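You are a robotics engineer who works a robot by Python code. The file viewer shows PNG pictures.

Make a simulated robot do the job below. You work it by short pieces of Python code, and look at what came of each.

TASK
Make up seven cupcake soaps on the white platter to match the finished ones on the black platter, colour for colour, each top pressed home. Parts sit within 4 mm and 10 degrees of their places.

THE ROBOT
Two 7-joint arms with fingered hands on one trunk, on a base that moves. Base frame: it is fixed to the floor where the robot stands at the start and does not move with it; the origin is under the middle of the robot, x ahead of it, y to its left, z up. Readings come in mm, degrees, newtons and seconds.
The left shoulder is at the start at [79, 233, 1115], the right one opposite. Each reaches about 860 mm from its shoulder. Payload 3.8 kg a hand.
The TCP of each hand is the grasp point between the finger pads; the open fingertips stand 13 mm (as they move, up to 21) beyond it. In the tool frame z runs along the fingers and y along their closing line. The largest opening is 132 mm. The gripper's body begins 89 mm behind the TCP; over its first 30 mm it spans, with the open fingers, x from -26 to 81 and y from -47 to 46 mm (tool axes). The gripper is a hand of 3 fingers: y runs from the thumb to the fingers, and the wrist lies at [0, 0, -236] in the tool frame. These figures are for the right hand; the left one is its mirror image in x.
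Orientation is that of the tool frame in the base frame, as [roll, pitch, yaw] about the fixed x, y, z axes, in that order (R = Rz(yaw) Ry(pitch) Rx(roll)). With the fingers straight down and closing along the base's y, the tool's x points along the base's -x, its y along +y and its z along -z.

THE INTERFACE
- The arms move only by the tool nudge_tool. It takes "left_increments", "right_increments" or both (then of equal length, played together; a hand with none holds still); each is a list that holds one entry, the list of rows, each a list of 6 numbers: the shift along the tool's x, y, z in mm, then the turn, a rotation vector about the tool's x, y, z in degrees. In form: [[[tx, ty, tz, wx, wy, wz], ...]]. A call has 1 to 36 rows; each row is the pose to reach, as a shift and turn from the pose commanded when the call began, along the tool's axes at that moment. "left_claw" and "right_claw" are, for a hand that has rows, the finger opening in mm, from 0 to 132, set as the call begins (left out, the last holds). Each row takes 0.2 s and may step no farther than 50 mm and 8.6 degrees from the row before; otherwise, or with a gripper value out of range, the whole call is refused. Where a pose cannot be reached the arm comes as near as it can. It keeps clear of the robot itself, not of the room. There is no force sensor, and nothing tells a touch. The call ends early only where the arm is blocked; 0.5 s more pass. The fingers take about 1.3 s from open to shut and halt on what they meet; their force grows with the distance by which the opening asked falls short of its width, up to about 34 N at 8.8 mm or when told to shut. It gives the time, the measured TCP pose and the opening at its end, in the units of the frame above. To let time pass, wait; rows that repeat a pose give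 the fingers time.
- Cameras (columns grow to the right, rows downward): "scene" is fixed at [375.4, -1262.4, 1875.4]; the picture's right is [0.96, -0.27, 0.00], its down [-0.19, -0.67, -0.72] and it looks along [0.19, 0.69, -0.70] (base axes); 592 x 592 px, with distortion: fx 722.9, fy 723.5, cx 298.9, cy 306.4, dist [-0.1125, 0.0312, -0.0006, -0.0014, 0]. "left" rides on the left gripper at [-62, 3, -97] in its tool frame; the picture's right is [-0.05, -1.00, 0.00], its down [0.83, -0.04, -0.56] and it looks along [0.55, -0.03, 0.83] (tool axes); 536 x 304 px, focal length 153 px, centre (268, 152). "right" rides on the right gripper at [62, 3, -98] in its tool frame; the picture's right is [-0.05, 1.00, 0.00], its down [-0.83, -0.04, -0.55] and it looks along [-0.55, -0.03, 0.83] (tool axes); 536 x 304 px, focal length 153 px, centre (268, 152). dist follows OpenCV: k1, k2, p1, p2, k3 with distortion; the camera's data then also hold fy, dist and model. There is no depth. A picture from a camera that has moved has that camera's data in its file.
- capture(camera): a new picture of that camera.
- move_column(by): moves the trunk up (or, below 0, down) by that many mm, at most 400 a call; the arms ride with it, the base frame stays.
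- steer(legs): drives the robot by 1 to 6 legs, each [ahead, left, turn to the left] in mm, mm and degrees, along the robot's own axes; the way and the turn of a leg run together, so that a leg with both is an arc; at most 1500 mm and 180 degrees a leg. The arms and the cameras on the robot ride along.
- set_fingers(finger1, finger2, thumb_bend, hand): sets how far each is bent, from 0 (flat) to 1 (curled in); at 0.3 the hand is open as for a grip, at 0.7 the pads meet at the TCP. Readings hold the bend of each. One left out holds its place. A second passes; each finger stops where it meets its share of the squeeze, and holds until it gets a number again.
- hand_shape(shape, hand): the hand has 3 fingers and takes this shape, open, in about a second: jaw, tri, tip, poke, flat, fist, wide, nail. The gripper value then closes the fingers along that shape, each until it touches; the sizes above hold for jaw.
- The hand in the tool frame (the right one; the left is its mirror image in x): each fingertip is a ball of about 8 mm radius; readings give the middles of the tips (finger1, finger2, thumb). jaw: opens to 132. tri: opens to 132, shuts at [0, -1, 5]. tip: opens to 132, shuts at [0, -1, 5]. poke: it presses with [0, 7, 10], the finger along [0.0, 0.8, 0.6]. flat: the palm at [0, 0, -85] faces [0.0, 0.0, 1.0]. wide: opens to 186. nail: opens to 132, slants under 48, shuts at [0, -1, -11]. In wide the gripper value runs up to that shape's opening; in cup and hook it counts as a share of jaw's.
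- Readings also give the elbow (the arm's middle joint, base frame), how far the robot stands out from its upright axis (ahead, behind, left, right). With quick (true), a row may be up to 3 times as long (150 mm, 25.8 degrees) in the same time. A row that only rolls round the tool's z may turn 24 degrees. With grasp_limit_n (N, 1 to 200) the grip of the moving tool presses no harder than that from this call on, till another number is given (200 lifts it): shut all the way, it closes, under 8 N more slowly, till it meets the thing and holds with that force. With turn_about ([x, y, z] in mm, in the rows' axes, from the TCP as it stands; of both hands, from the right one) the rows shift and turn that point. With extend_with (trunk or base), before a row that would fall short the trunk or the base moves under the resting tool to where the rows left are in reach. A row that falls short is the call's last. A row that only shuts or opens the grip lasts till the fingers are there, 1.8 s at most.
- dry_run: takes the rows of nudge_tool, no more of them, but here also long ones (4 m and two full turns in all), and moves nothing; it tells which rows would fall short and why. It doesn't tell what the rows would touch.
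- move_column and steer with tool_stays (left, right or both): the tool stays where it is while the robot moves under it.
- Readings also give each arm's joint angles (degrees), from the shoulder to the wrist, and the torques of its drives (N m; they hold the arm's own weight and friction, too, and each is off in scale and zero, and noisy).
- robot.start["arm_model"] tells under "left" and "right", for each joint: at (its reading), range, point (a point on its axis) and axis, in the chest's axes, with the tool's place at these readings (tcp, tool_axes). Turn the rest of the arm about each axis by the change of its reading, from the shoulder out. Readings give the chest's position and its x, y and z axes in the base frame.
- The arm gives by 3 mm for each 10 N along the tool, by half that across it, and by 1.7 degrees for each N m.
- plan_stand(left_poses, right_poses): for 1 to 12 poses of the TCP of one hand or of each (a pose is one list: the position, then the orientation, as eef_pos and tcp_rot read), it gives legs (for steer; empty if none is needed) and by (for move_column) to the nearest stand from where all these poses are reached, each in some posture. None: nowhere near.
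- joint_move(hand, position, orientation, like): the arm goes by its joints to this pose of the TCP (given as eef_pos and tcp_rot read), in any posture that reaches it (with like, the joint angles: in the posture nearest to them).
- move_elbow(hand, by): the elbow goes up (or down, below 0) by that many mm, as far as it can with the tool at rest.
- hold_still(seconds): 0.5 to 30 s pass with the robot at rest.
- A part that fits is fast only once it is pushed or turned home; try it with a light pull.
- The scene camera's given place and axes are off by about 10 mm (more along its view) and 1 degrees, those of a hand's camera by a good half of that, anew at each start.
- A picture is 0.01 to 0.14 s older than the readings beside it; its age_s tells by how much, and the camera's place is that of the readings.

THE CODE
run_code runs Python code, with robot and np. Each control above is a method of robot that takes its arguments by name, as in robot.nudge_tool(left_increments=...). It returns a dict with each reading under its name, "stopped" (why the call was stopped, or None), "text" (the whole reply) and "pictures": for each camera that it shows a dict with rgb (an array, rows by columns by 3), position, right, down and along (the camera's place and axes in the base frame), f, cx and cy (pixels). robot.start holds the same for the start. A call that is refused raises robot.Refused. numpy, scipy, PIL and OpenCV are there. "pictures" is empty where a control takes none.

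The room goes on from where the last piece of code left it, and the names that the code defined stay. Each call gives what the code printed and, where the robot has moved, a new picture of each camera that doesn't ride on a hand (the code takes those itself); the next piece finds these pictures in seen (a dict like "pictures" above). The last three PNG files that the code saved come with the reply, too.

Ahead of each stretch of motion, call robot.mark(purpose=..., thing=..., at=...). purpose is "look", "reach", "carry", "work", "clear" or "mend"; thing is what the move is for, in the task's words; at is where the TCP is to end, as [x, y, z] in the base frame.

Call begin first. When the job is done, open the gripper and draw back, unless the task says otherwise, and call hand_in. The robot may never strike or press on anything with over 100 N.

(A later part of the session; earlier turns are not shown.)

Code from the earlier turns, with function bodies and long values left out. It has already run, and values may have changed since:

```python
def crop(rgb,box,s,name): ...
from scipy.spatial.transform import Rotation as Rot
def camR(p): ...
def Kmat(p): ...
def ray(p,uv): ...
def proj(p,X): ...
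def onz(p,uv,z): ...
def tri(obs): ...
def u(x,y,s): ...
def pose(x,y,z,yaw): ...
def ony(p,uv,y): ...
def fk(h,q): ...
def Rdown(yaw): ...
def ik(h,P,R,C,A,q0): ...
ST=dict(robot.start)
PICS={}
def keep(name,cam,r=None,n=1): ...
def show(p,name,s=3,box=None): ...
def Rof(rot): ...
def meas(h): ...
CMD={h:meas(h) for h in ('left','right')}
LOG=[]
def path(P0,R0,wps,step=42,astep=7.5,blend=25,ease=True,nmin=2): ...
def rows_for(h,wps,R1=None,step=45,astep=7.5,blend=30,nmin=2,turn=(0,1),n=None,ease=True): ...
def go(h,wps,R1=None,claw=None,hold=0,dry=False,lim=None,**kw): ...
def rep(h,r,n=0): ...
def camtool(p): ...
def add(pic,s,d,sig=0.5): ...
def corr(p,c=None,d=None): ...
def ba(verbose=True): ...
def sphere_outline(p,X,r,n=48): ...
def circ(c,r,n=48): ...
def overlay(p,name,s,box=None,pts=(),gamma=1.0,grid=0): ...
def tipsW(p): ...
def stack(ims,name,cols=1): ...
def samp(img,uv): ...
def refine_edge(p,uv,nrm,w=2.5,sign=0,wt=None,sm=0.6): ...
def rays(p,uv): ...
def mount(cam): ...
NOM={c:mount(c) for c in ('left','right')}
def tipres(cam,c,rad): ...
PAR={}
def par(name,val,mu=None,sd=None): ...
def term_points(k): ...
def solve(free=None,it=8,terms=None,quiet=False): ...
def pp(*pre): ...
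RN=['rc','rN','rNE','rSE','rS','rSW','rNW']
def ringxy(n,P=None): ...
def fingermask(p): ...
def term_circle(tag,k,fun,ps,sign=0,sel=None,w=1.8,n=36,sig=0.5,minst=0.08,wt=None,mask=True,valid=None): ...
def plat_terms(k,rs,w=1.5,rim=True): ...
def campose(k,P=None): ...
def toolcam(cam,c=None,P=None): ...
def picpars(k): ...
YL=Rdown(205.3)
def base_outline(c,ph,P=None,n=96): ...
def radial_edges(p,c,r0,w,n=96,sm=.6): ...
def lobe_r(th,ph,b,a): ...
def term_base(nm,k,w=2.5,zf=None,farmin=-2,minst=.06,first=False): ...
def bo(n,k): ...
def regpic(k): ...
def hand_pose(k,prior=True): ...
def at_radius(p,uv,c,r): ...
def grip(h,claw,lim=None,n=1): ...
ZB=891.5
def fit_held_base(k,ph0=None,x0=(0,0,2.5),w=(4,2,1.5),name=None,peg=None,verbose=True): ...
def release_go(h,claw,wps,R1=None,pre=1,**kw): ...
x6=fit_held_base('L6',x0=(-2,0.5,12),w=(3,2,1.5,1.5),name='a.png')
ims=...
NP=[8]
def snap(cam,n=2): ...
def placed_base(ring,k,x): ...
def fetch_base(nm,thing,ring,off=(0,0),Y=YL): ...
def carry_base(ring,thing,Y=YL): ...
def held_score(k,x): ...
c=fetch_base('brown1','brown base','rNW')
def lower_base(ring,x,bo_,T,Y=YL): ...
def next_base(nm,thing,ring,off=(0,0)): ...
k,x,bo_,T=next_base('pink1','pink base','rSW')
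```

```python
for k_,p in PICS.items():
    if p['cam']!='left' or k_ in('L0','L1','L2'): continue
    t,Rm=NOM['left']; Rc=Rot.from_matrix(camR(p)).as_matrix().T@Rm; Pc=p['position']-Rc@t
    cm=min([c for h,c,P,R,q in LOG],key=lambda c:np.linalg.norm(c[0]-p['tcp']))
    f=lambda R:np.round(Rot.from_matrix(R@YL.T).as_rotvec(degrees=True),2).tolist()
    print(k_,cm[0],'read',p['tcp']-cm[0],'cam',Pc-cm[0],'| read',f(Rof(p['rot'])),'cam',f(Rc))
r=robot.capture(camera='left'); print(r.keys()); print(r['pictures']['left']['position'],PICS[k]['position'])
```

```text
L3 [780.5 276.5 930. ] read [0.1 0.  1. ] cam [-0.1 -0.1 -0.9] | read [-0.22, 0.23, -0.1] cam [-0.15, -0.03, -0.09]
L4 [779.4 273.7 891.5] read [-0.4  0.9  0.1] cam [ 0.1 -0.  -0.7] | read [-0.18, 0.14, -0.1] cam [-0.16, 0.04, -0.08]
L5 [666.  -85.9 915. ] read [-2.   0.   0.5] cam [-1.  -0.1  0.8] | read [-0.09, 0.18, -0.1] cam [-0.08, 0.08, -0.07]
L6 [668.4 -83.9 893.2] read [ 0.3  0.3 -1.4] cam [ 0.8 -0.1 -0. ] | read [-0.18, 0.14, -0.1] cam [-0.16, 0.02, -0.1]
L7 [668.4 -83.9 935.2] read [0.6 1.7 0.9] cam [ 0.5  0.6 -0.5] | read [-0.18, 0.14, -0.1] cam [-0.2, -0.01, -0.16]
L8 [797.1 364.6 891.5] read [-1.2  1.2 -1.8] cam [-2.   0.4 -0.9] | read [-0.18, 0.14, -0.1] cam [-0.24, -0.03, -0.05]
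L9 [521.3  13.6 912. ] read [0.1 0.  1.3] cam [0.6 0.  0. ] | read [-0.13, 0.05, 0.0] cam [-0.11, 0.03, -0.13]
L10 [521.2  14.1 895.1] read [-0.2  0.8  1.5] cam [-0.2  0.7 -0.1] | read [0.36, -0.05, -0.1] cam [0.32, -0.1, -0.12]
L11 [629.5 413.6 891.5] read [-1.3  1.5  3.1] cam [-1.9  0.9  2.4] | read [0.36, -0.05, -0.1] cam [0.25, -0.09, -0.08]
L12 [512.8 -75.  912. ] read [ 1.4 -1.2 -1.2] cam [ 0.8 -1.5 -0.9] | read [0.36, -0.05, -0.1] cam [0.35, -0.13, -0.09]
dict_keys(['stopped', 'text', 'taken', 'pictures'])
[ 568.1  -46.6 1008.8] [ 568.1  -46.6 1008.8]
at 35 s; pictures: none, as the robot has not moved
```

```python
def sense(h):
    p=robot.capture(camera=h)['pictures'][h]; t,Rm=NOM[h]; Rc=Rot.from_matrix(camR(p)).as_matrix().T@Rm; Pc=p['position']-Rc@t
    P,R=meas(h); Ra=Rot.from_matrix(np.array([R,Rc])).mean(weights=[.35,.65]).as_matrix(); return (P+Pc)/2,Ra
def sync(h,g=0.5):
    P,R=sense(h); e=P-CMD[h][0]; CMD[h]=(CMD[h][0]+g*e,R); return e
_rows_for=rows_for
def rows_for(h,wps,R1=None,**kw):
    if R1 is not None and Rot.from_matrix(CMD[h][1].T@R1).magnitude()<np.radians(.6): R1=None
    return _rows_for(h,wps,R1,**kw)
def rep(h,r,n=0):
    P,R=sense(h); c=CMD[h]; e=P-c[0]; er=Rot.from_matrix(R@c[1].T).as_rotvec(degrees=True)
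    LOG.append((h,c,P,R,np.array(ST[h+'_joint angles'])))
    if n: CMD[h]=(c[0]+GAIN[0]*e,R)
    print(f"t={r['time_s']} n={n} stop={r['stopped']} P={P} err={e} rerr={np.round(er,2).tolist()} open={ST[h+'_opening']} q={ST[h+'_joint angles']} trunk={ST['trunk travel left (down, up)'][1]}")
GAIN=[0.5]
print(sync('left'))
def lower_base(ring,x,bo_,T,Y=YL):
    P0=CMD['left'][0]
    d=np.r_[ringxy(ring),PAR['plz'][0]+.5+17*np.sin(np.radians(np.hypot(x[3],x[4])))*0.6]-(P0+bo_); print('shift',d)
    assert np.hypot(d[0],d[1])<6 and -30<d[2]<-8
    go('left',[P0+[d[0],d[1],d[2]*.4],P0+d],Y,nmin=3,blend=4)
    k=snap('left'); best=None
    for dz in (0,2.5,5,7.5):
        x2,b2,T2=fit_held_base(k,x0=x[:3]+[0,0,dz],verbose=False); s_=held_score(k,x2)
        if best is None or s_>best[0]: best=(s_,x2,b2,T2)
    _,x2,b2,T2=best; print('down: bottom off',T2+b2-np.r_[ringxy(ring),PAR['plz'][0]],'tilt',x2[3:5])
    assert np.linalg.norm((T2+b2)[:2]-ringxy(ring))<3.2
ZB=893.
lower_base('rSW',x,bo_,T)
k,x,bo_,T=next_base('orange','orange base','rc')
overlay(campose(k),'b.png',3,None,[proj(campose(k),np.vstack([circ(np.r_[ringxy(n),PAR['plz'][1]],21.6) for n in RN]))],gamma=.8)
```

```text
[ 1.1 -1.3 -1. ]
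shift [ -0.5   0.8 -13.3]
t=35.8 n=3 stop=None P=[512.8 -74.5 898.7] err=[-0.1  0.3  0.6] rerr=[0.02, -0.06, 0.04] open=44.8 q=[117.6, 30.1, -77.9, 93.7, -83.8, 87.3, 54.6] trunk=82.0
down: bottom off [0.2 0.3 1.7] tilt [-1.1 -0.5]
t=41.1 n=19 stop=None P=[641.6 524.8 890.4] err=[-3.5  2.3 -2.6] rerr=[-0.02, 0.12, -0.09] open=69.1 q=[98.9, 141.9, -94.3, 128.2, -77.3, 70.6, -28.9] trunk=82.0
t=42.8 n=0 stop=None P=[641.1 525.4 891.2] err=[-2.2  1.7 -0.4] rerr=[-0.07, -0.06, 0.02] open=43.6 q=[98.8, 141.9, -94.2, 128.2, -77.4, 70.6, -28.7] trunk=82.0
[[-12.0, 31.0, 5.6], [12.6, 29.4, 5.1], [-0.3, -29.8, 4.6]] [0.56, 0.58, 0.57]
in grip [ 2.2  2.2  3.4 -1.5  1.5 -3.6] [  1.6   1.6 -20.8] 0.8
t=46.4 n=16 stop=None P=[592.6 -38.5 910.9] err=[ 0.5 -1.3 -1.1] rerr=[0.06, -0.01, 0.02] open=42.7 q=[115.1, 40.4, -76.0, 93.2, -83.4, 89.8, 43.7] trunk=82.0
held [ 2.2  2.1  3.6 -1.2  0.3 32.4] +- [0.2 0.1 0.4 0.5 0.6 0.4] tool [-2.9  1.  -3.5] rms 0.17 bottom-TCP [  2.    1.6 -20.7] TCP [592.6 -38.5 910.9]
off ring [ 1.  -1.2]
at 46 s; pictures: scene, a.png, b.png
```

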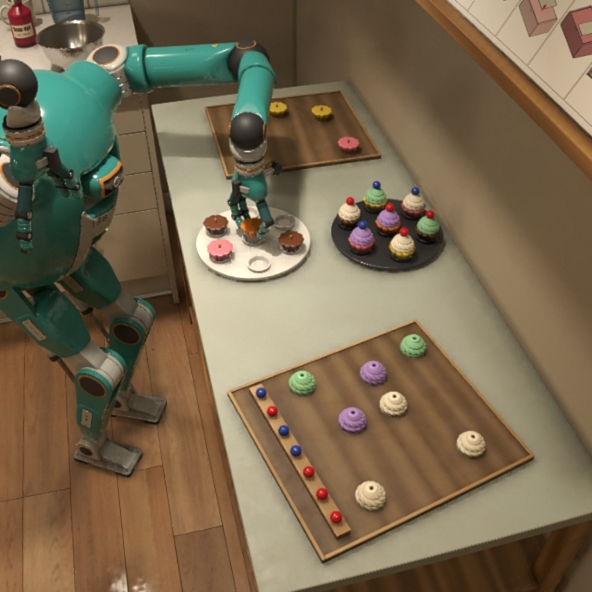

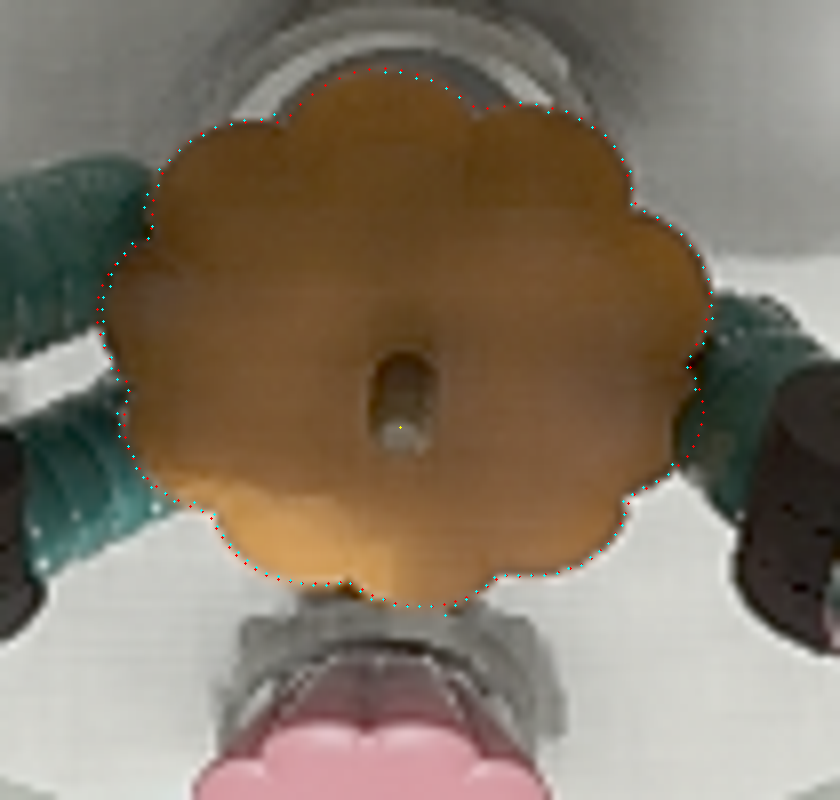

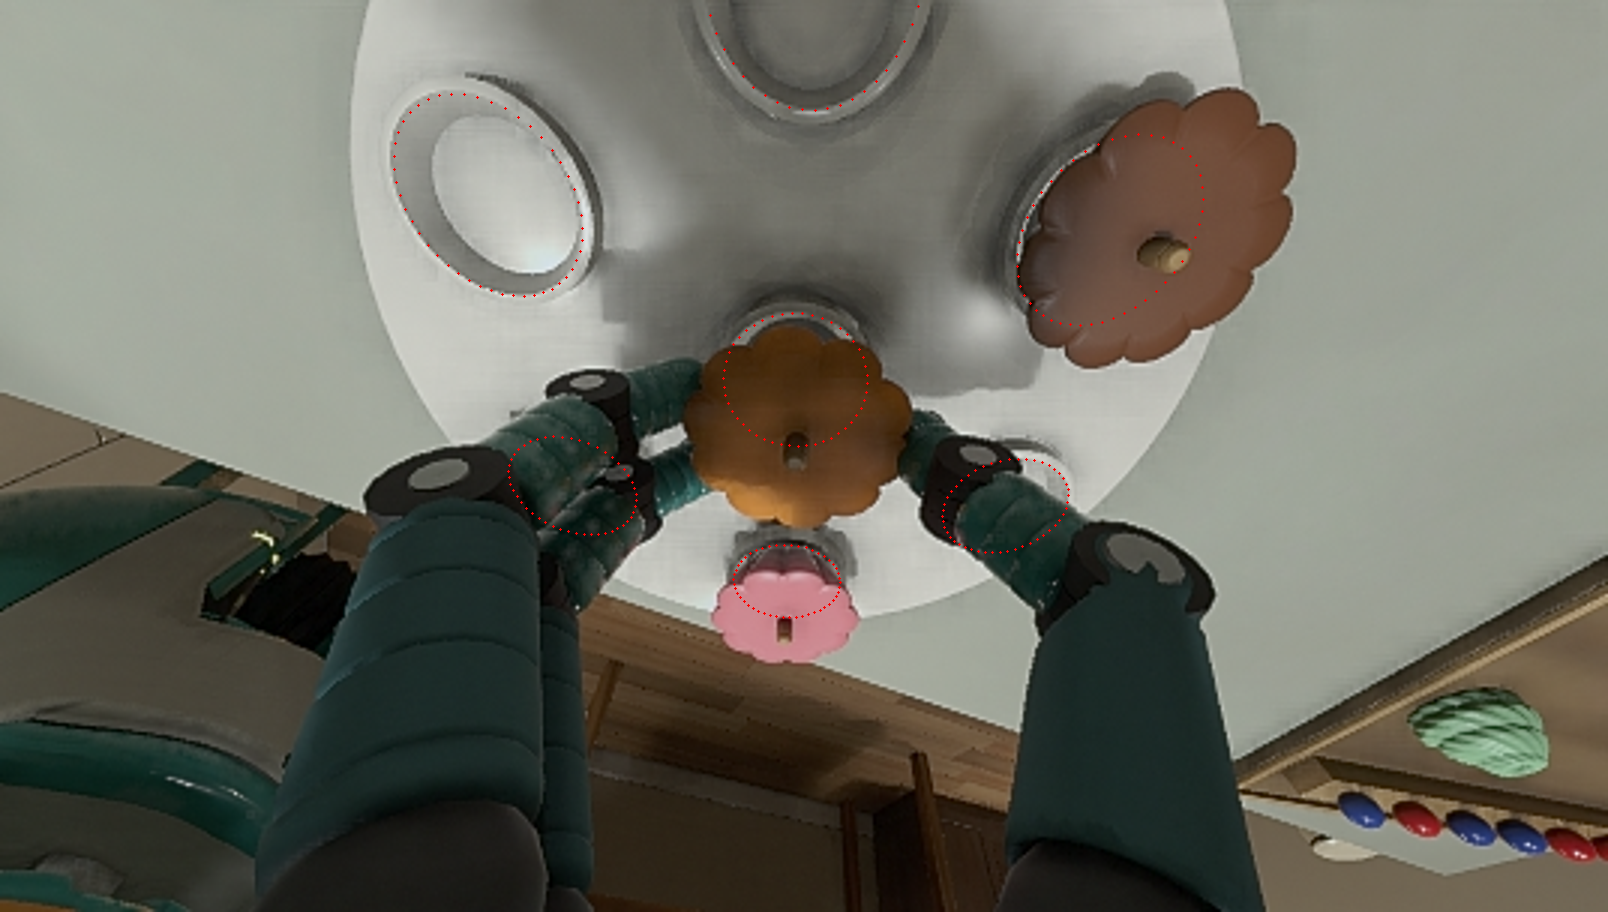

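```python
lower_base('rc',x,bo_,T)
k,x,bo_,T=next_base('yellow1','yellow base','rS',off=(1.5,0.3))
overlay(campose(k),'b.png',3,None,[proj(campose(k),np.vstack([circ(np.r_[ringxy(n),PAR['plz'][1]],21.6) for n in RN]))],gamma=.8)
```

```text
shift [ -0.7   0.6 -16.1]
t=47.5 n=3 stop=None P=[593.8 -37.5 895.4] err=[ 2.1 -0.2  0.1] rerr=[0.05, -0.07, 0.01] open=35.6 q=[113.8, 40.3, -76.7, 93.6, -84.8, 88.5, 43.7] trunk=82.0
down: bottom off [ 6.6  1.7 13.1] tilt [ 0.1 -8.3]
Traceback (most recent call last):
  File "code29", line 2, in <module>
    lower_base('rc',x,bo_,T)
    ~~~~~~~~~~^^^^^^^^^^^^^^
  File "code28", line 28, in lower_base
    assert np.linalg.norm((T2+b2)[:2]-ringxy(ring))<3.2
           ^^^^^^^^^^^^^^^^^^^^^^^^^^^^^^^^^^^^^^^^^^^^
AssertionError
at 47 s; pictures: scene
```

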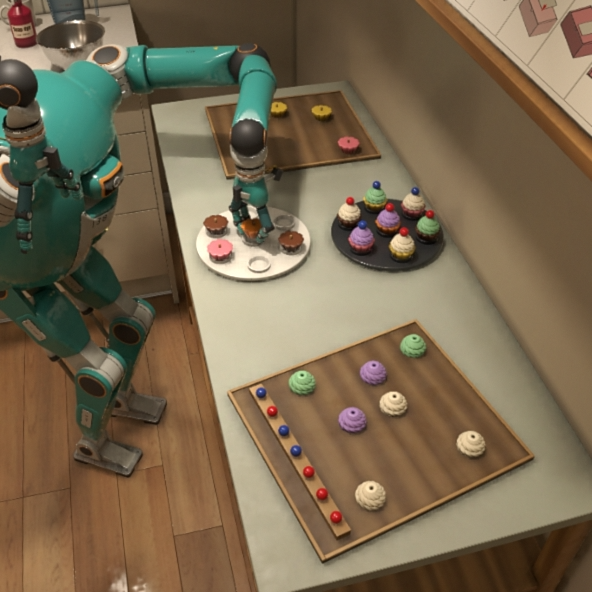

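```python
k='L%d'%(NP[0]-1)
overlay(campose(k),'a.png',6,(170,80,370,220),[proj(campose(k),circ(np.r_[ringxy('rc'),PAR['plz'][1]],21.6))],gamma=.7)
ks=snap('scene'); overlay(campose(ks),'b.png',10,(210,190,300,270),[proj(campose(ks),circ(np.r_[ringxy('rc'),PAR['plz'][1]],21.6))])
print(ST['left_fingertips'])
```

```text
[[-12.2, 24.9, 4.4], [12.2, 21.9, 4.5], [0.3, -22.8, 3.8]]
at 47 s; pictures: a.png, b.png
```

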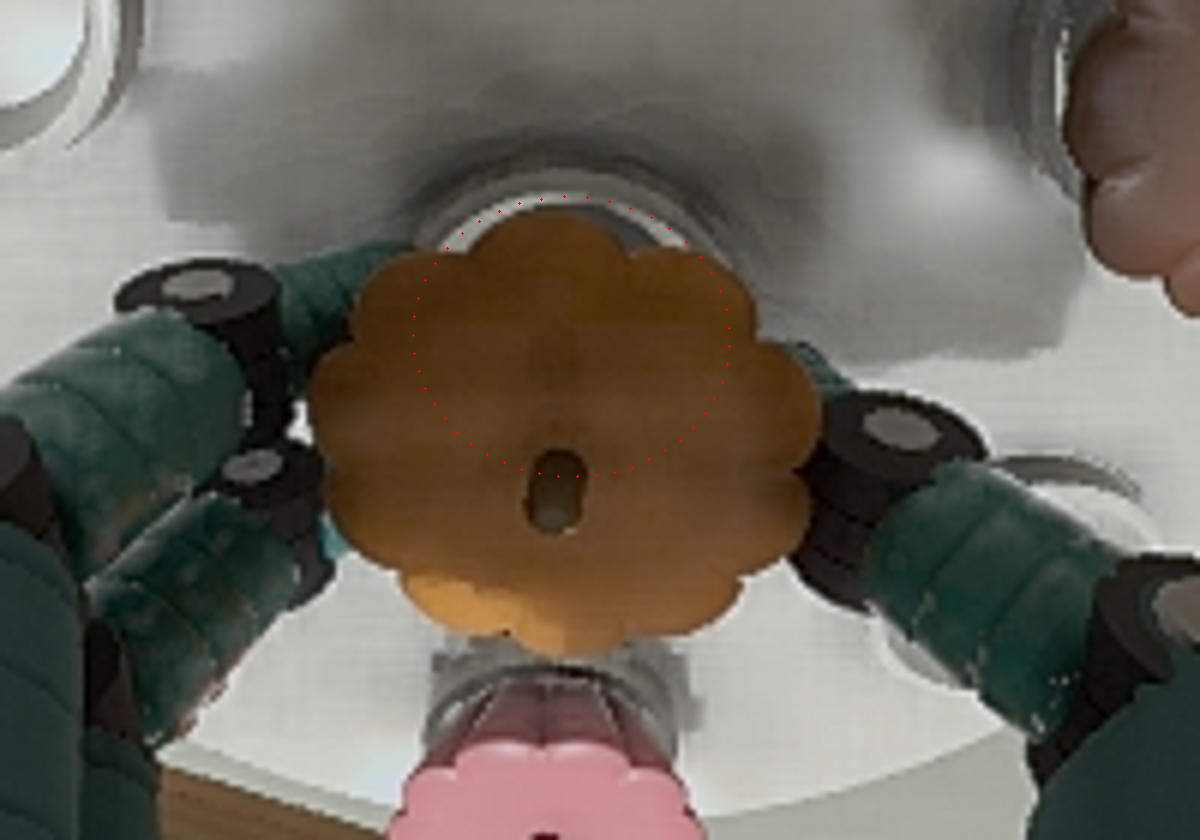

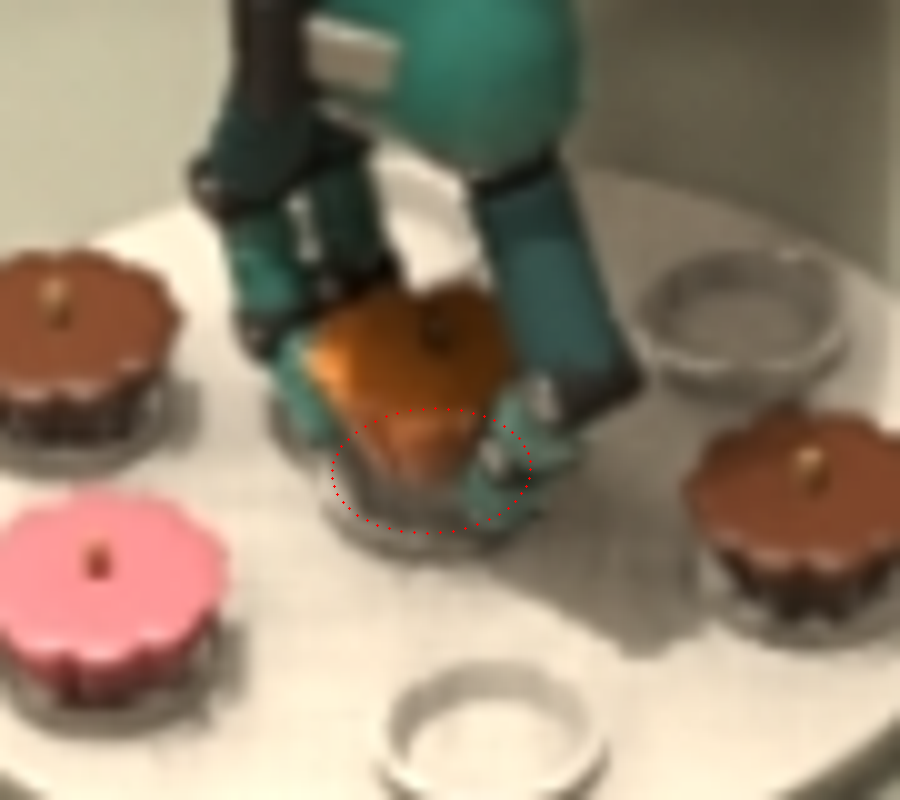

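```python
def fit_best(k,zs,xy=(0,0),name=None):
    best=None
    for z0 in zs:
        x2,b2,T2=fit_held_base(k,x0=(xy[0],xy[1],z0),verbose=False); s_=held_score(k,x2)
        if best is None or s_>best[0]: best=(s_,x2,b2,T2)
    x2,b2,T2=fit_held_base(k,x0=best[1][:3],w=(2.5,1.5,1.5),name=name); return x2,b2,T2
x,bo_,T=fit_best(k,(10,12,14,16,18),(1,2),'a.png'); print(T+bo_-np.r_[ringxy('rc'),PAR['plz'][0]])
```

```text
held [ 2.3  3.6 18.1 -4.2  0.4 30.4] +- [0.2 0.1 0.3 0.5 0.5 0.4] tool [ -3.7   2.4 -18.1] rms 0.2 bottom-TCP [ 2.1  1.8 -6.1] TCP [593.8 -37.5 895.4]
[ 2.2 -0.  15.5]
at 47 s; pictures: a.png
```

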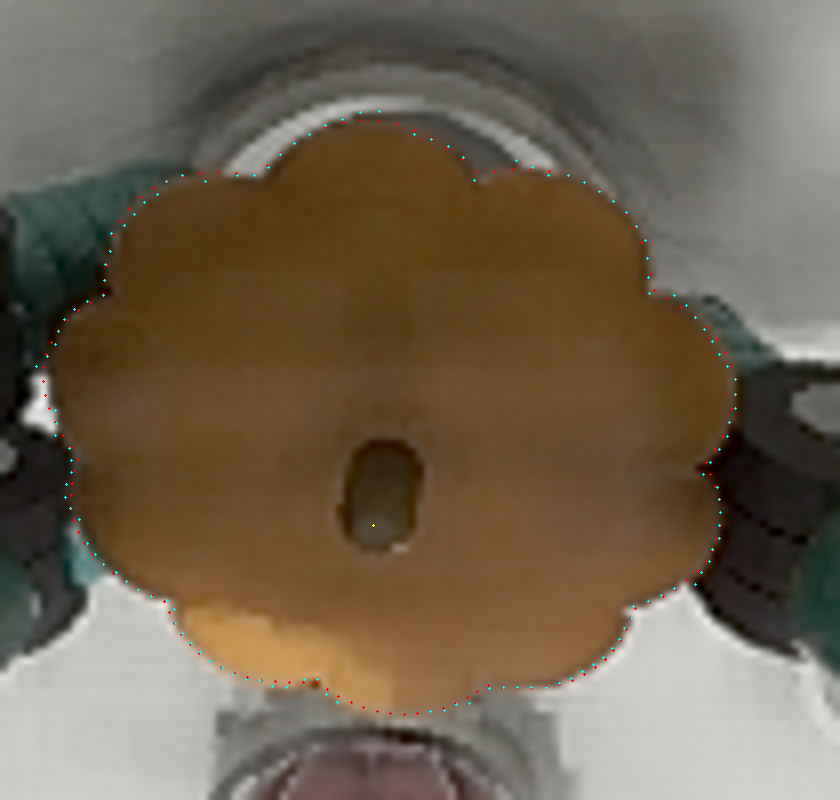

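```python
robot.mark(purpose='mend',thing='orange base',at=list(CMD['left'][0]+[-1.5,0,0]))
go('left',[CMD['left'][0]+[-1.0,-0.3,0.7]],nmin=1)
grip('left',48)
k=snap('left'); x,bo_,T=fit_best(k,(0,2,4,7,10),(0,2),'a.png'); print(T+bo_-np.r_[ringxy('rc'),PAR['plz'][0]])
```

```text
t=48.2 n=1 stop=None P=[592.5 -38.4 897.2] err=[ 0.8 -0.7  1.1] rerr=[-0.05, -0.06, 0.09] open=30.0 q=[113.9, 40.2, -76.6, 93.8, -84.7, 88.6, 44.1] trunk=82.0
t=49.3 n=0 stop=None P=[592.4 -38.4 897.1] err=[ 0.3 -0.3  0.5] rerr=[0.0, 0.01, -0.01] open=47.9 q=[113.9, 40.2, -76.6, 93.8, -84.7, 88.6, 44.1] trunk=82.0
[[-11.9, 31.9, 5.6], [12.3, 31.3, 5.6], [0.5, -32.8, 4.1]] [0.55, 0.56, 0.55]
held [ 2.   2.3  2.4  1.2 -0.1 32.4] +- [0.2 0.1 0.3 0.5 0.5 0.4] tool [-2.8  1.2 -2.4] rms 0.16 bottom-TCP [  2.1   2.8 -21.9] TCP [592.4 -38.4 897.1]
[0.8 0.1 1.3]
at 49 s; pictures: scene, a.png
```

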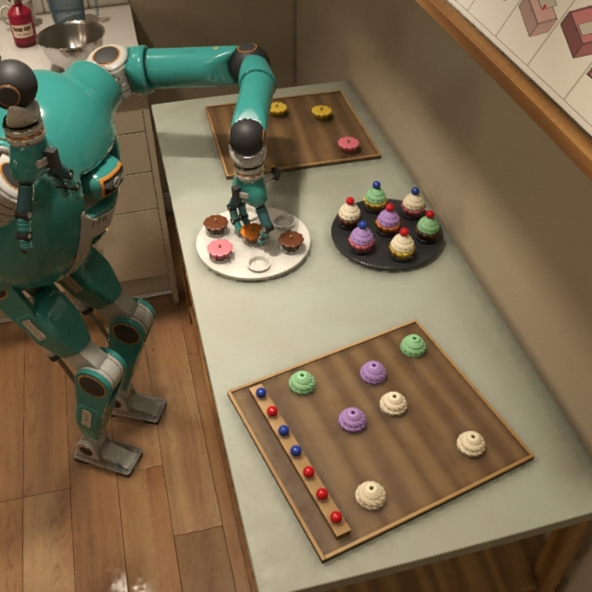

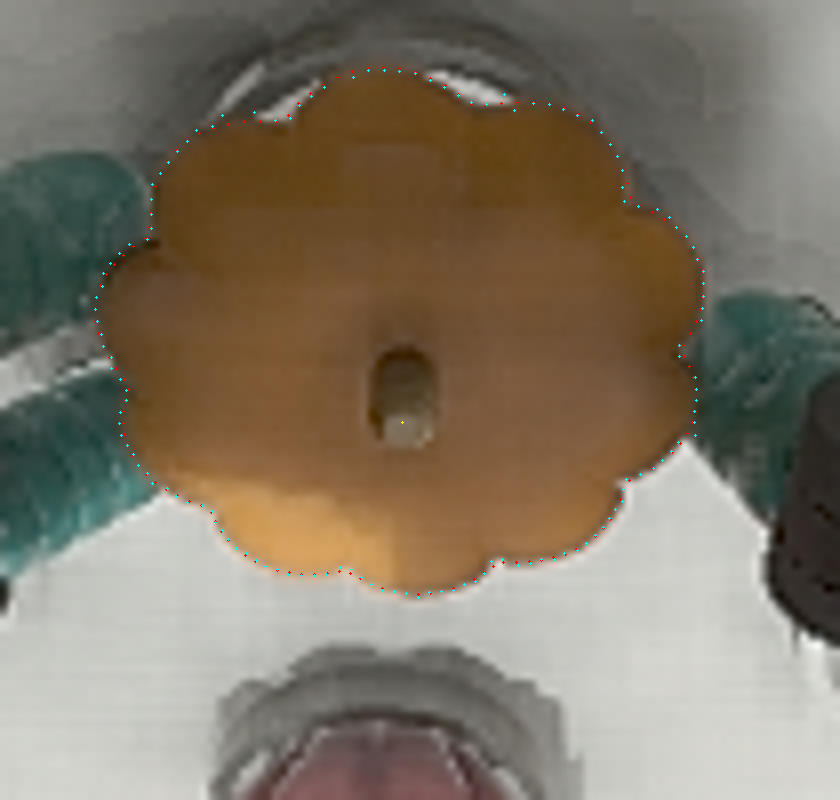

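```python
ZB=894.5
def next_base(nm,thing,ring,off=(0,0)):
    P0=CMD['left'][0]
    c=fetch_base(nm,thing,ring,off)
    release_go('left',72,[P0+[0,0,50],c+[0,0,50],c],YL,blend=20)
    z=sense('left')[0][2]; w=45.4-0.8*(894-z)
    assert abs(z-ZB)<4
    grip('left',round(min(w,47)-2.2,1),9)
    return carry_base(ring,thing)
def carry_base(ring,thing,Y=YL):
    k=snap('left'); x,bo_,T=fit_best(k,(-2,0,2,4,7))
    tgt=ringxy(ring)-bo_[:2]
    robot.mark(purpose='carry',thing=thing,at=[tgt[0],tgt[1],897])
    P0=CMD['left'][0]
    go('left',[P0+[0,0,50],np.r_[tgt,947],np.r_[tgt,912]],Y,blend=35)
    k=snap('left'); x,bo_,T=fit_best(k,(-2,0,2,4,7,11),name='a.png'); print('off ring',(T+bo_)[:2]-ringxy(ring))
    return k,x,bo_,T
k,x,bo_,T=next_base('yellow1','yellow base','rS',off=(1.5,0.3))
overlay(campose(k),'b.png',3,None,[proj(campose(k),np.vstack([circ(np.r_[ringxy(n),PAR['plz'][1]],21.6) for n in RN]))],gamma=.8)
```

```text
t=54.0 n=18 stop=None P=[777.2 487.1 893.4] err=[-0.6  1.3 -1.1] rerr=[-0.07, 0.11, -0.09] open=70.0 q=[87.5, 118.4, -78.6, 102.2, -72.1, 73.9, -30.4] trunk=82.0
t=55.2 n=0 stop=None P=[777.6 487.  893.2] err=[ 0.   0.6 -0.8] rerr=[0.0, -0.02, 0.01] open=46.0 q=[87.5, 118.4, -78.7, 102.1, -72.2, 73.8, -30.4] trunk=82.0
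[[-11.8, 31.2, 4.7], [11.7, 31.0, 4.6], [0.1, -30.9, 3.7]] [0.56, 0.56, 0.56]
held [-0.   1.3  1.3  0.   0.6 11. ] +- [0.2 0.1 0.4 0.5 0.5 0.4] tool [-0.5  1.2 -1.3] rms 0.15 bottom-TCP [ -0.3   1.3 -23. ] TCP [777.6 487.  893.2]
t=59.3 n=18 stop=None P=[ 589.5 -123.8  910.9] err=[ 2.6  0.8 -1.1] rerr=[-0.2, -0.03, 0.02] open=44.1 q=[118.1, 25.1, -76.2, 70.2, -84.5, 90.6, 36.3] trunk=82.0
held [-0.   0.9  0.6  0.5  0.4 10.9] +- [0.2 0.1 0.4 0.5 0.5 0.4] tool [-0.4  0.9 -0.6] rms 0.2 bottom-TCP [ -0.2   1.1 -23.7] TCP [ 589.5 -123.8  910.9]
off ring [2.7 0.7]
at 59 s; pictures: scene, a.png, b.png
```

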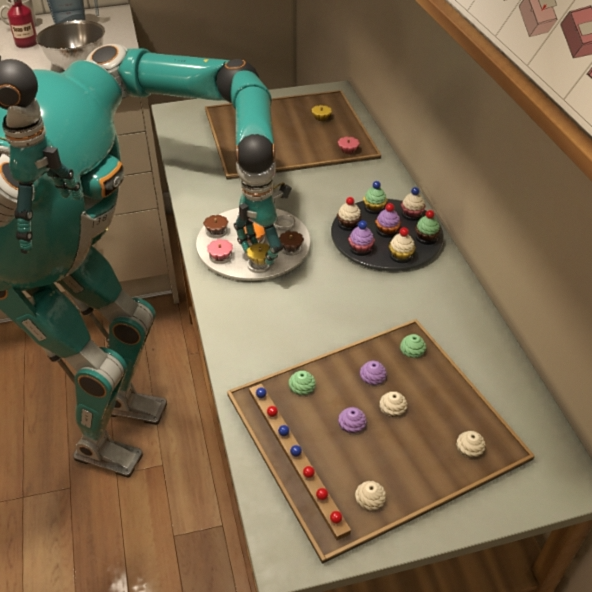

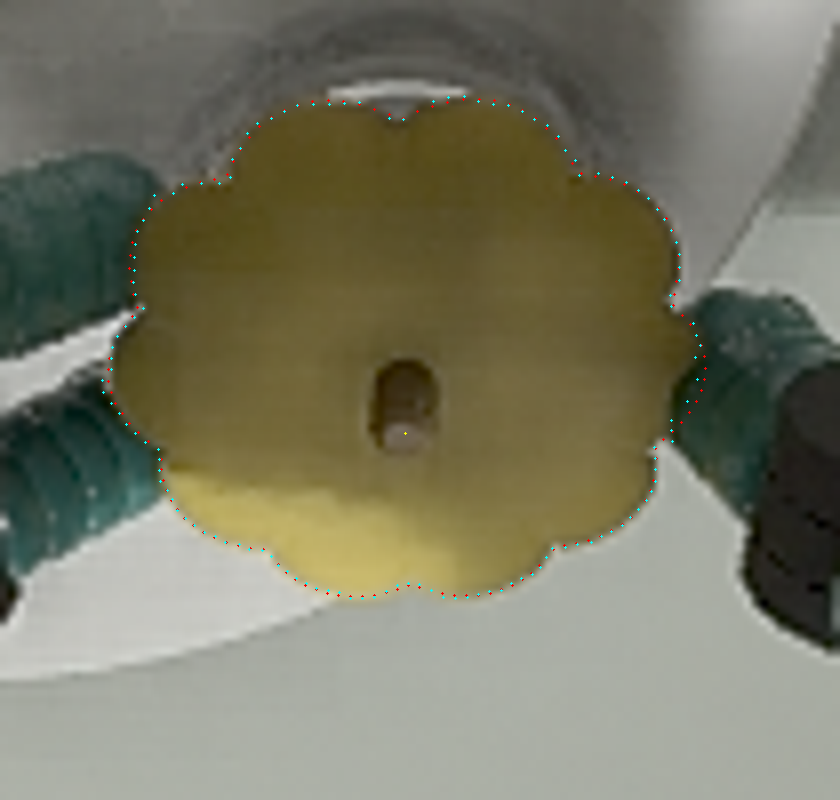

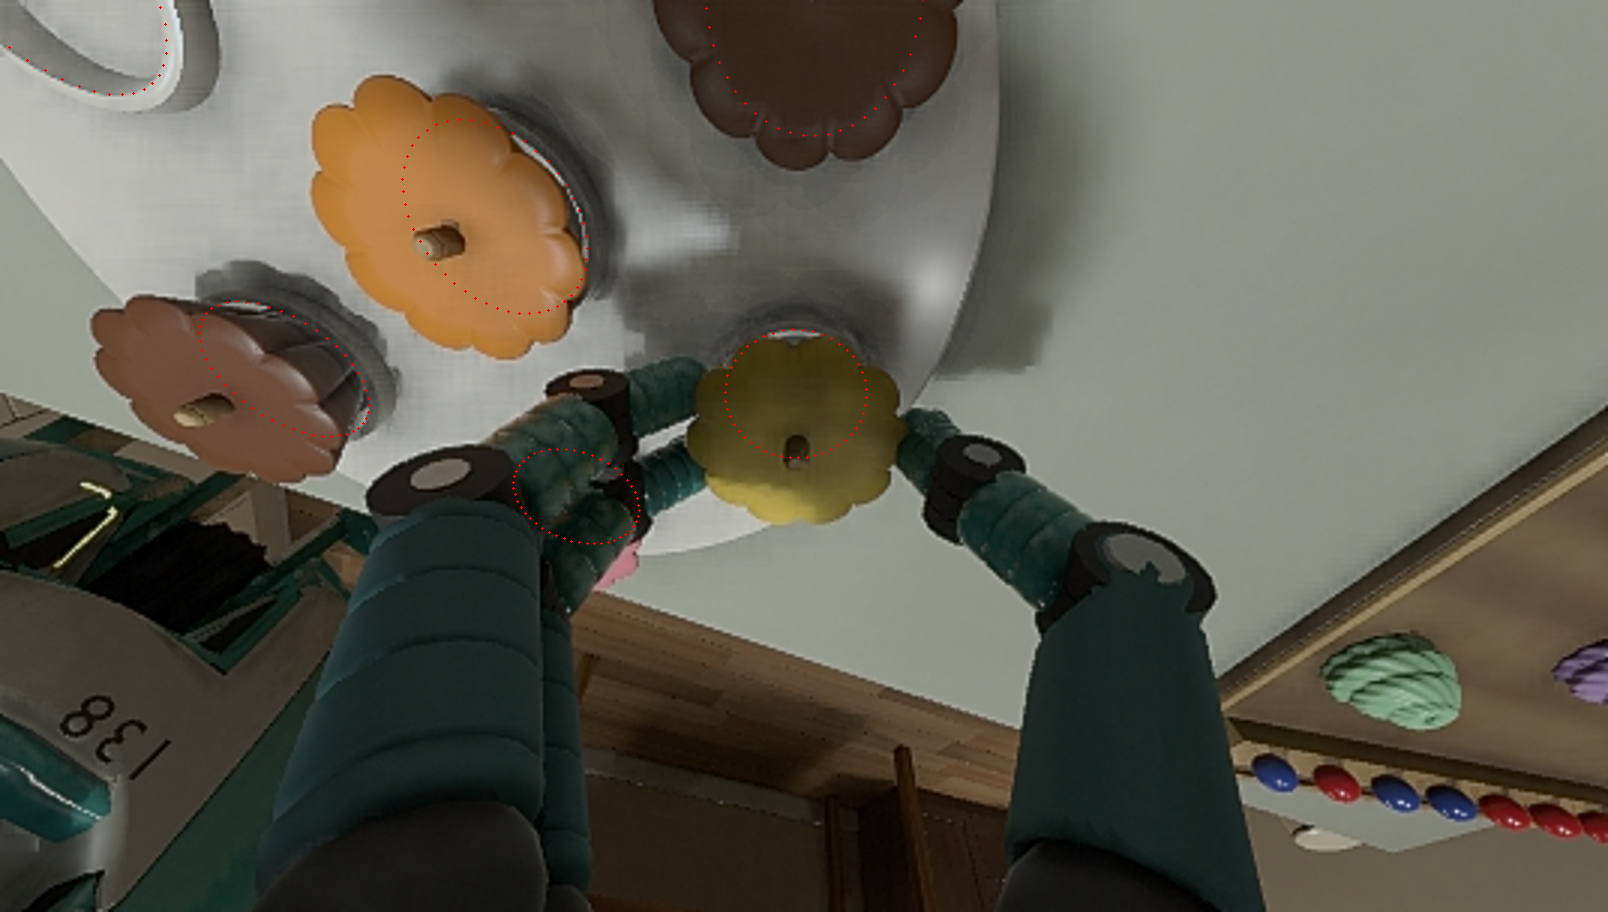

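```python
sync('left',0.6)
lower_base('rS',x,bo_,T)
k,x,bo_,T=next_base('yellow2','yellow base','rN',off=(1.0,0.3))
overlay(campose(k),'b.png',3,None,[proj(campose(k),np.vstack([circ(np.r_[ringxy(n),PAR['plz'][1]],21.6) for n in RN]))],gamma=.8)
```

```text
shift [ -2.2  -0.5 -12.9]
t=60.3 n=3 stop=None P=[ 587.6 -124.   898.6] err=[0.8 0.5 0.4] rerr=[-0.03, -0.05, 0.04] open=44.1 q=[117.1, 24.7, -76.8, 70.6, -85.2, 89.5, 36.9] trunk=82.0
down: bottom off [0.8 0.3 1.3] tilt [-0.5  0.4]
t=65.3 n=19 stop=None P=[889.2 436.9 893.9] err=[-0.7  0.4 -0.6] rerr=[-0.12, 0.15, 0.01] open=72.4 q=[90.8, 95.2, -73.9, 72.0, -76.6, 83.6, -35.7] trunk=82.0
t=66.7 n=0 stop=None P=[889.2 436.8 894.3] err=[-0.4  0.1  0.1] rerr=[0.03, -0.1, 0.02] open=46.5 q=[90.8, 95.3, -73.9, 72.2, -76.7, 83.6, -35.6] trunk=82.0
[[-11.8, 32.0, 5.3], [12.1, 31.2, 4.7], [-0.5, -31.3, 3.8]] [0.55, 0.56, 0.56]
held [ 1.4  2.  -0.8 -1.2  0.3  3.4] +- [0.2 0.1 0.4 0.5 0.5 0.4] tool [-2.1  1.2  0.8] rms 0.16 bottom-TCP [  1.3   1.5 -25.1] TCP [889.2 436.8 894.3]
t=70.0 n=14 stop=None P=[598.3  49.6 911.2] err=[-1.2 -0.9 -0.8] rerr=[0.09, -0.14, 0.0] open=38.1 q=[111.2, 55.6, -74.1, 111.6, -82.9, 88.8, 46.5] trunk=82.0
held [ 1.9  2.4 12.1 -2.1 -4.8  1.1] +- [0.2 0.1 0.4 0.5 0.5 0.4] tool [ -2.8   1.4 -12.1] rms 0.24 bottom-TCP [  3.9   1.6 -12.1] TCP [598.3  49.6 911.2]
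off ring [ 1.4 -0.8]
at 70 s; pictures: scene, a.png, b.png
```

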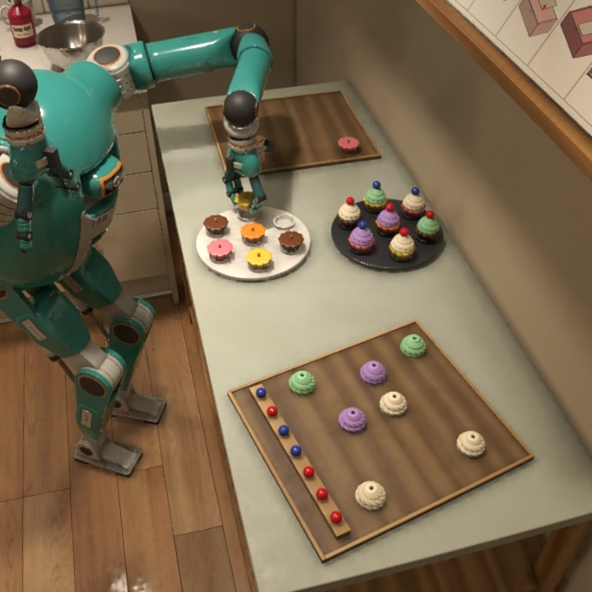

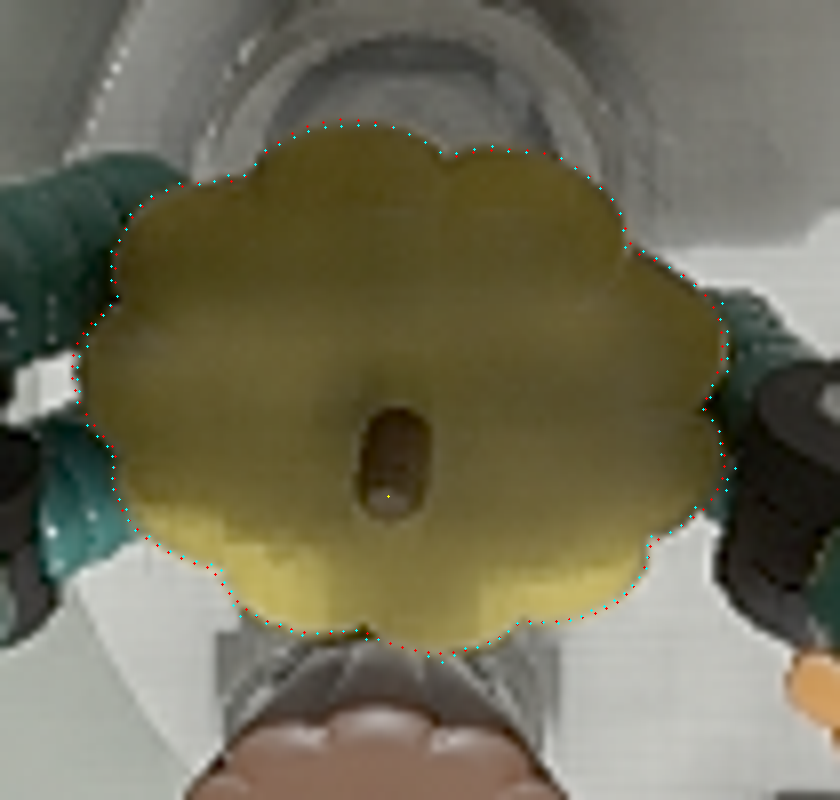

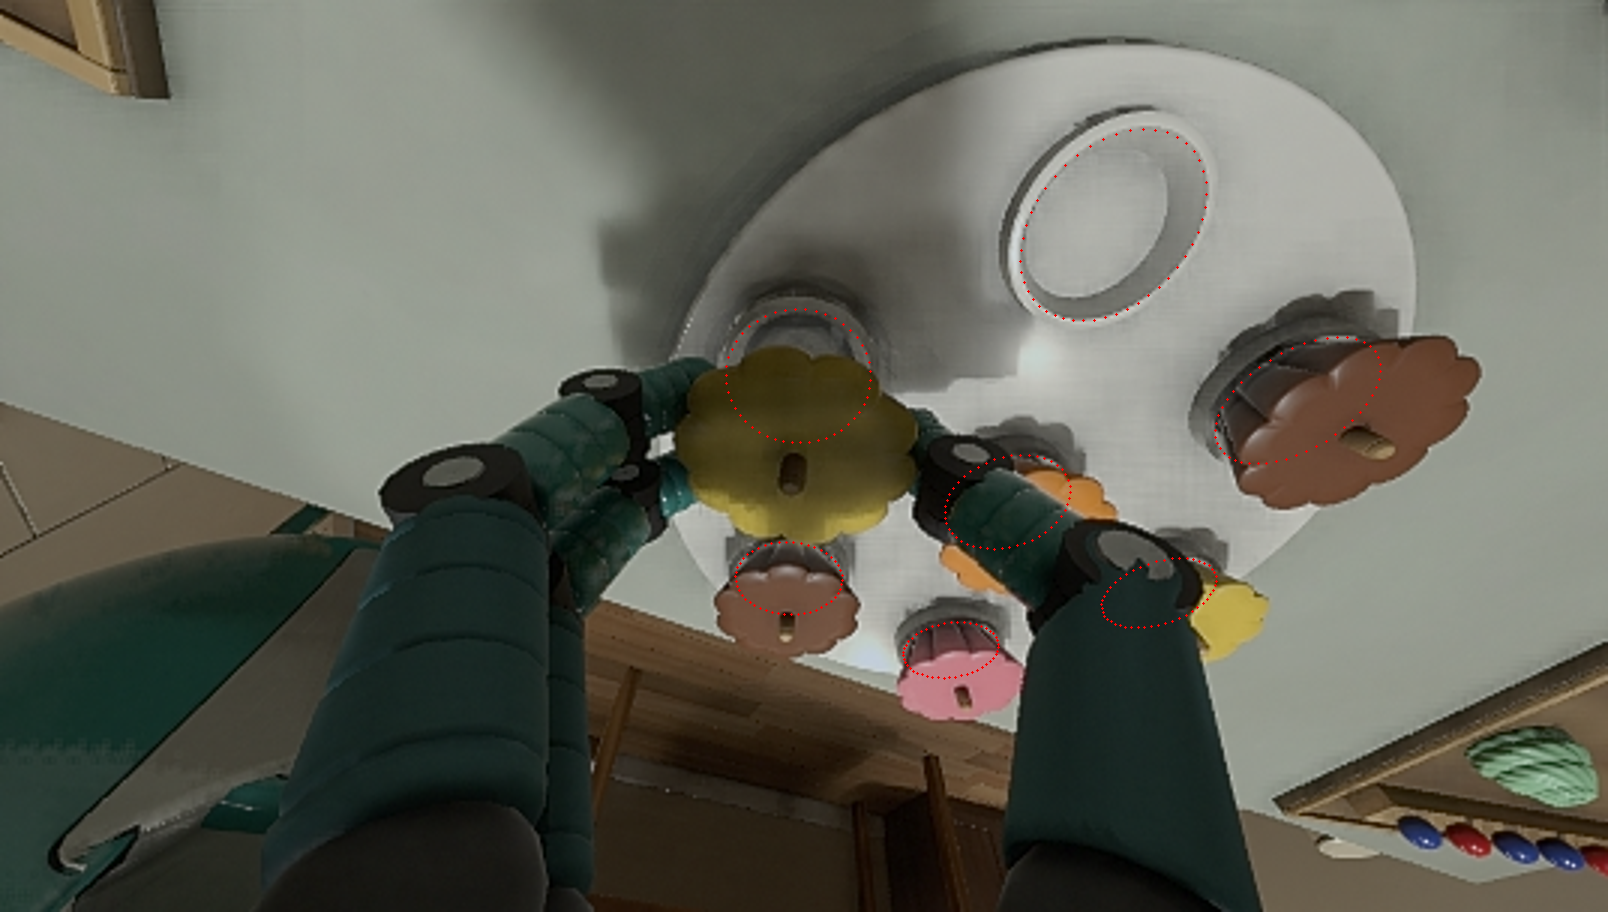

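```python
def lower_base2(ring,x,bo_,T):
    P0=CMD['left'][0]; mid=0.5*(bo_[:2]+x[:2]) if x[2]>7 else bo_[:2]
    zt=max(895.8,PAR['plz'][0]+.6-bo_[2])
    d=np.r_[ringxy(ring)-mid,zt]-P0; print('shift',d)
    assert np.hypot(d[0],d[1])<6 and -30<d[2]<-8
    go('left',[P0+[d[0],d[1],d[2]*.4],P0+d],YL,nmin=3,blend=4)
    if ST['left_opening']<42: grip('left',48)
    k=snap('left'); x2,b2,T2=fit_best(k,(-2,0,2,4,7,10),x[:2]); e=T2+b2-np.r_[ringxy(ring),PAR['plz'][0]]; print('down: bottom off',e)
    assert np.linalg.norm(e[:2])<3 and e[2]<6
lower_base2('rN',x,bo_,T)
def next_base(nm,thing,ring,off=(0,0)):
    P0=CMD['left'][0]
    c=fetch_base(nm,thing,ring,off)
    release_go('left',72,[P0+[0,0,50],c+[0,0,50],c],YL,blend=20)
    z=sense('left')[0][2]
    assert abs(z-ZB)<4
    grip('left',0,5)
    return carry_base(ring,thing)
k,x,bo_,T=next_base('pink2','pink base','rNE',off=(0.8,0.2))
overlay(campose(k),'b.png',3,None,[proj(campose(k),np.vstack([circ(np.r_[ringxy(n),PAR['plz'][1]],21.6) for n in RN]))],gamma=.8)
```

```text
shift [ -1.   -0.1 -15.8]
t=71.0 n=3 stop=None P=[597.1  50.  895.1] err=[-0.7  0.1 -0.7] rerr=[0.02, 0.03, -0.03] open=36.8 q=[109.7, 55.2, -74.9, 112.0, -84.7, 87.6, 46.8] trunk=82.0
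t=72.0 n=0 stop=None P=[597.1  50.  895.5] err=[-0.4  0.   0.1] rerr=[-0.02, -0.01, -0.01] open=47.3 q=[109.8, 55.2, -74.9, 112.0, -84.7, 87.6, 46.8] trunk=82.0
[[-12.0, 31.5, 5.3], [12.0, 30.3, 4.7], [-0.8, -32.1, 3.5]] [0.55, 0.56, 0.56]
held [3.1 2.6 3.1 0.9 0.3 2.5] +- [0.2 0.1 0.3 0.5 0.5 0.4] tool [-4.   1.  -3.1] rms 0.19 bottom-TCP [  3.    3.  -21.2] TCP [597.1  50.  895.5]
down: bottom off [-0.6  1.   0.4]
t=75.7 n=14 stop=None P=[909.2 261.  894.6] err=[-0.3 -0.1  0.1] rerr=[-0.06, 0.07, -0.01] open=71.7 q=[98.9, 72.2, -71.3, 61.8, -84.9, 89.5, -21.9] trunk=82.0
t=77.5 n=0 stop=None P=[909.1 261.1 894.9] err=[-0.2 -0.   0.3] rerr=[0.01, -0.06, 0.02] open=46.5 q=[98.9, 72.3, -71.3, 61.9, -84.9, 89.5, -21.8] trunk=82.0
[[-12.1, 32.6, 5.3], [12.4, 32.1, 4.9], [0.4, -32.6, 3.8]] [0.56, 0.56, 0.56]
held [-0.4  1.  -0.9 -0.6 -0.  12.9] +- [0.2 0.1 0.4 0.5 0.5 0.4] tool [-0.1  1.1  0.9] rms 0.19 bottom-TCP [ -0.4   0.7 -25.2] TCP [909.1 261.1 894.9]
t=80.3 n=12 stop=None P=[675.3   1.4 912.1] err=[1.8 0.1 0.1] rerr=[0.07, -0.14, 0.04] open=46.5 q=[112.1, 48.9, -74.2, 89.2, -84.4, 91.1, 30.9] trunk=82.0
held [-0.6  0.8 -1.3 -0.3 -0.1 12.9] +- [0.2 0.1 0.4 0.5 0.5 0.4] tool [0.3 1.  1.3] rms 0.17 bottom-TCP [ -0.6   0.7 -25.6] TCP [675.3   1.4 912.1]
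off ring [1.5 0. ]
at 80 s; pictures: scene, a.png, b.png
```

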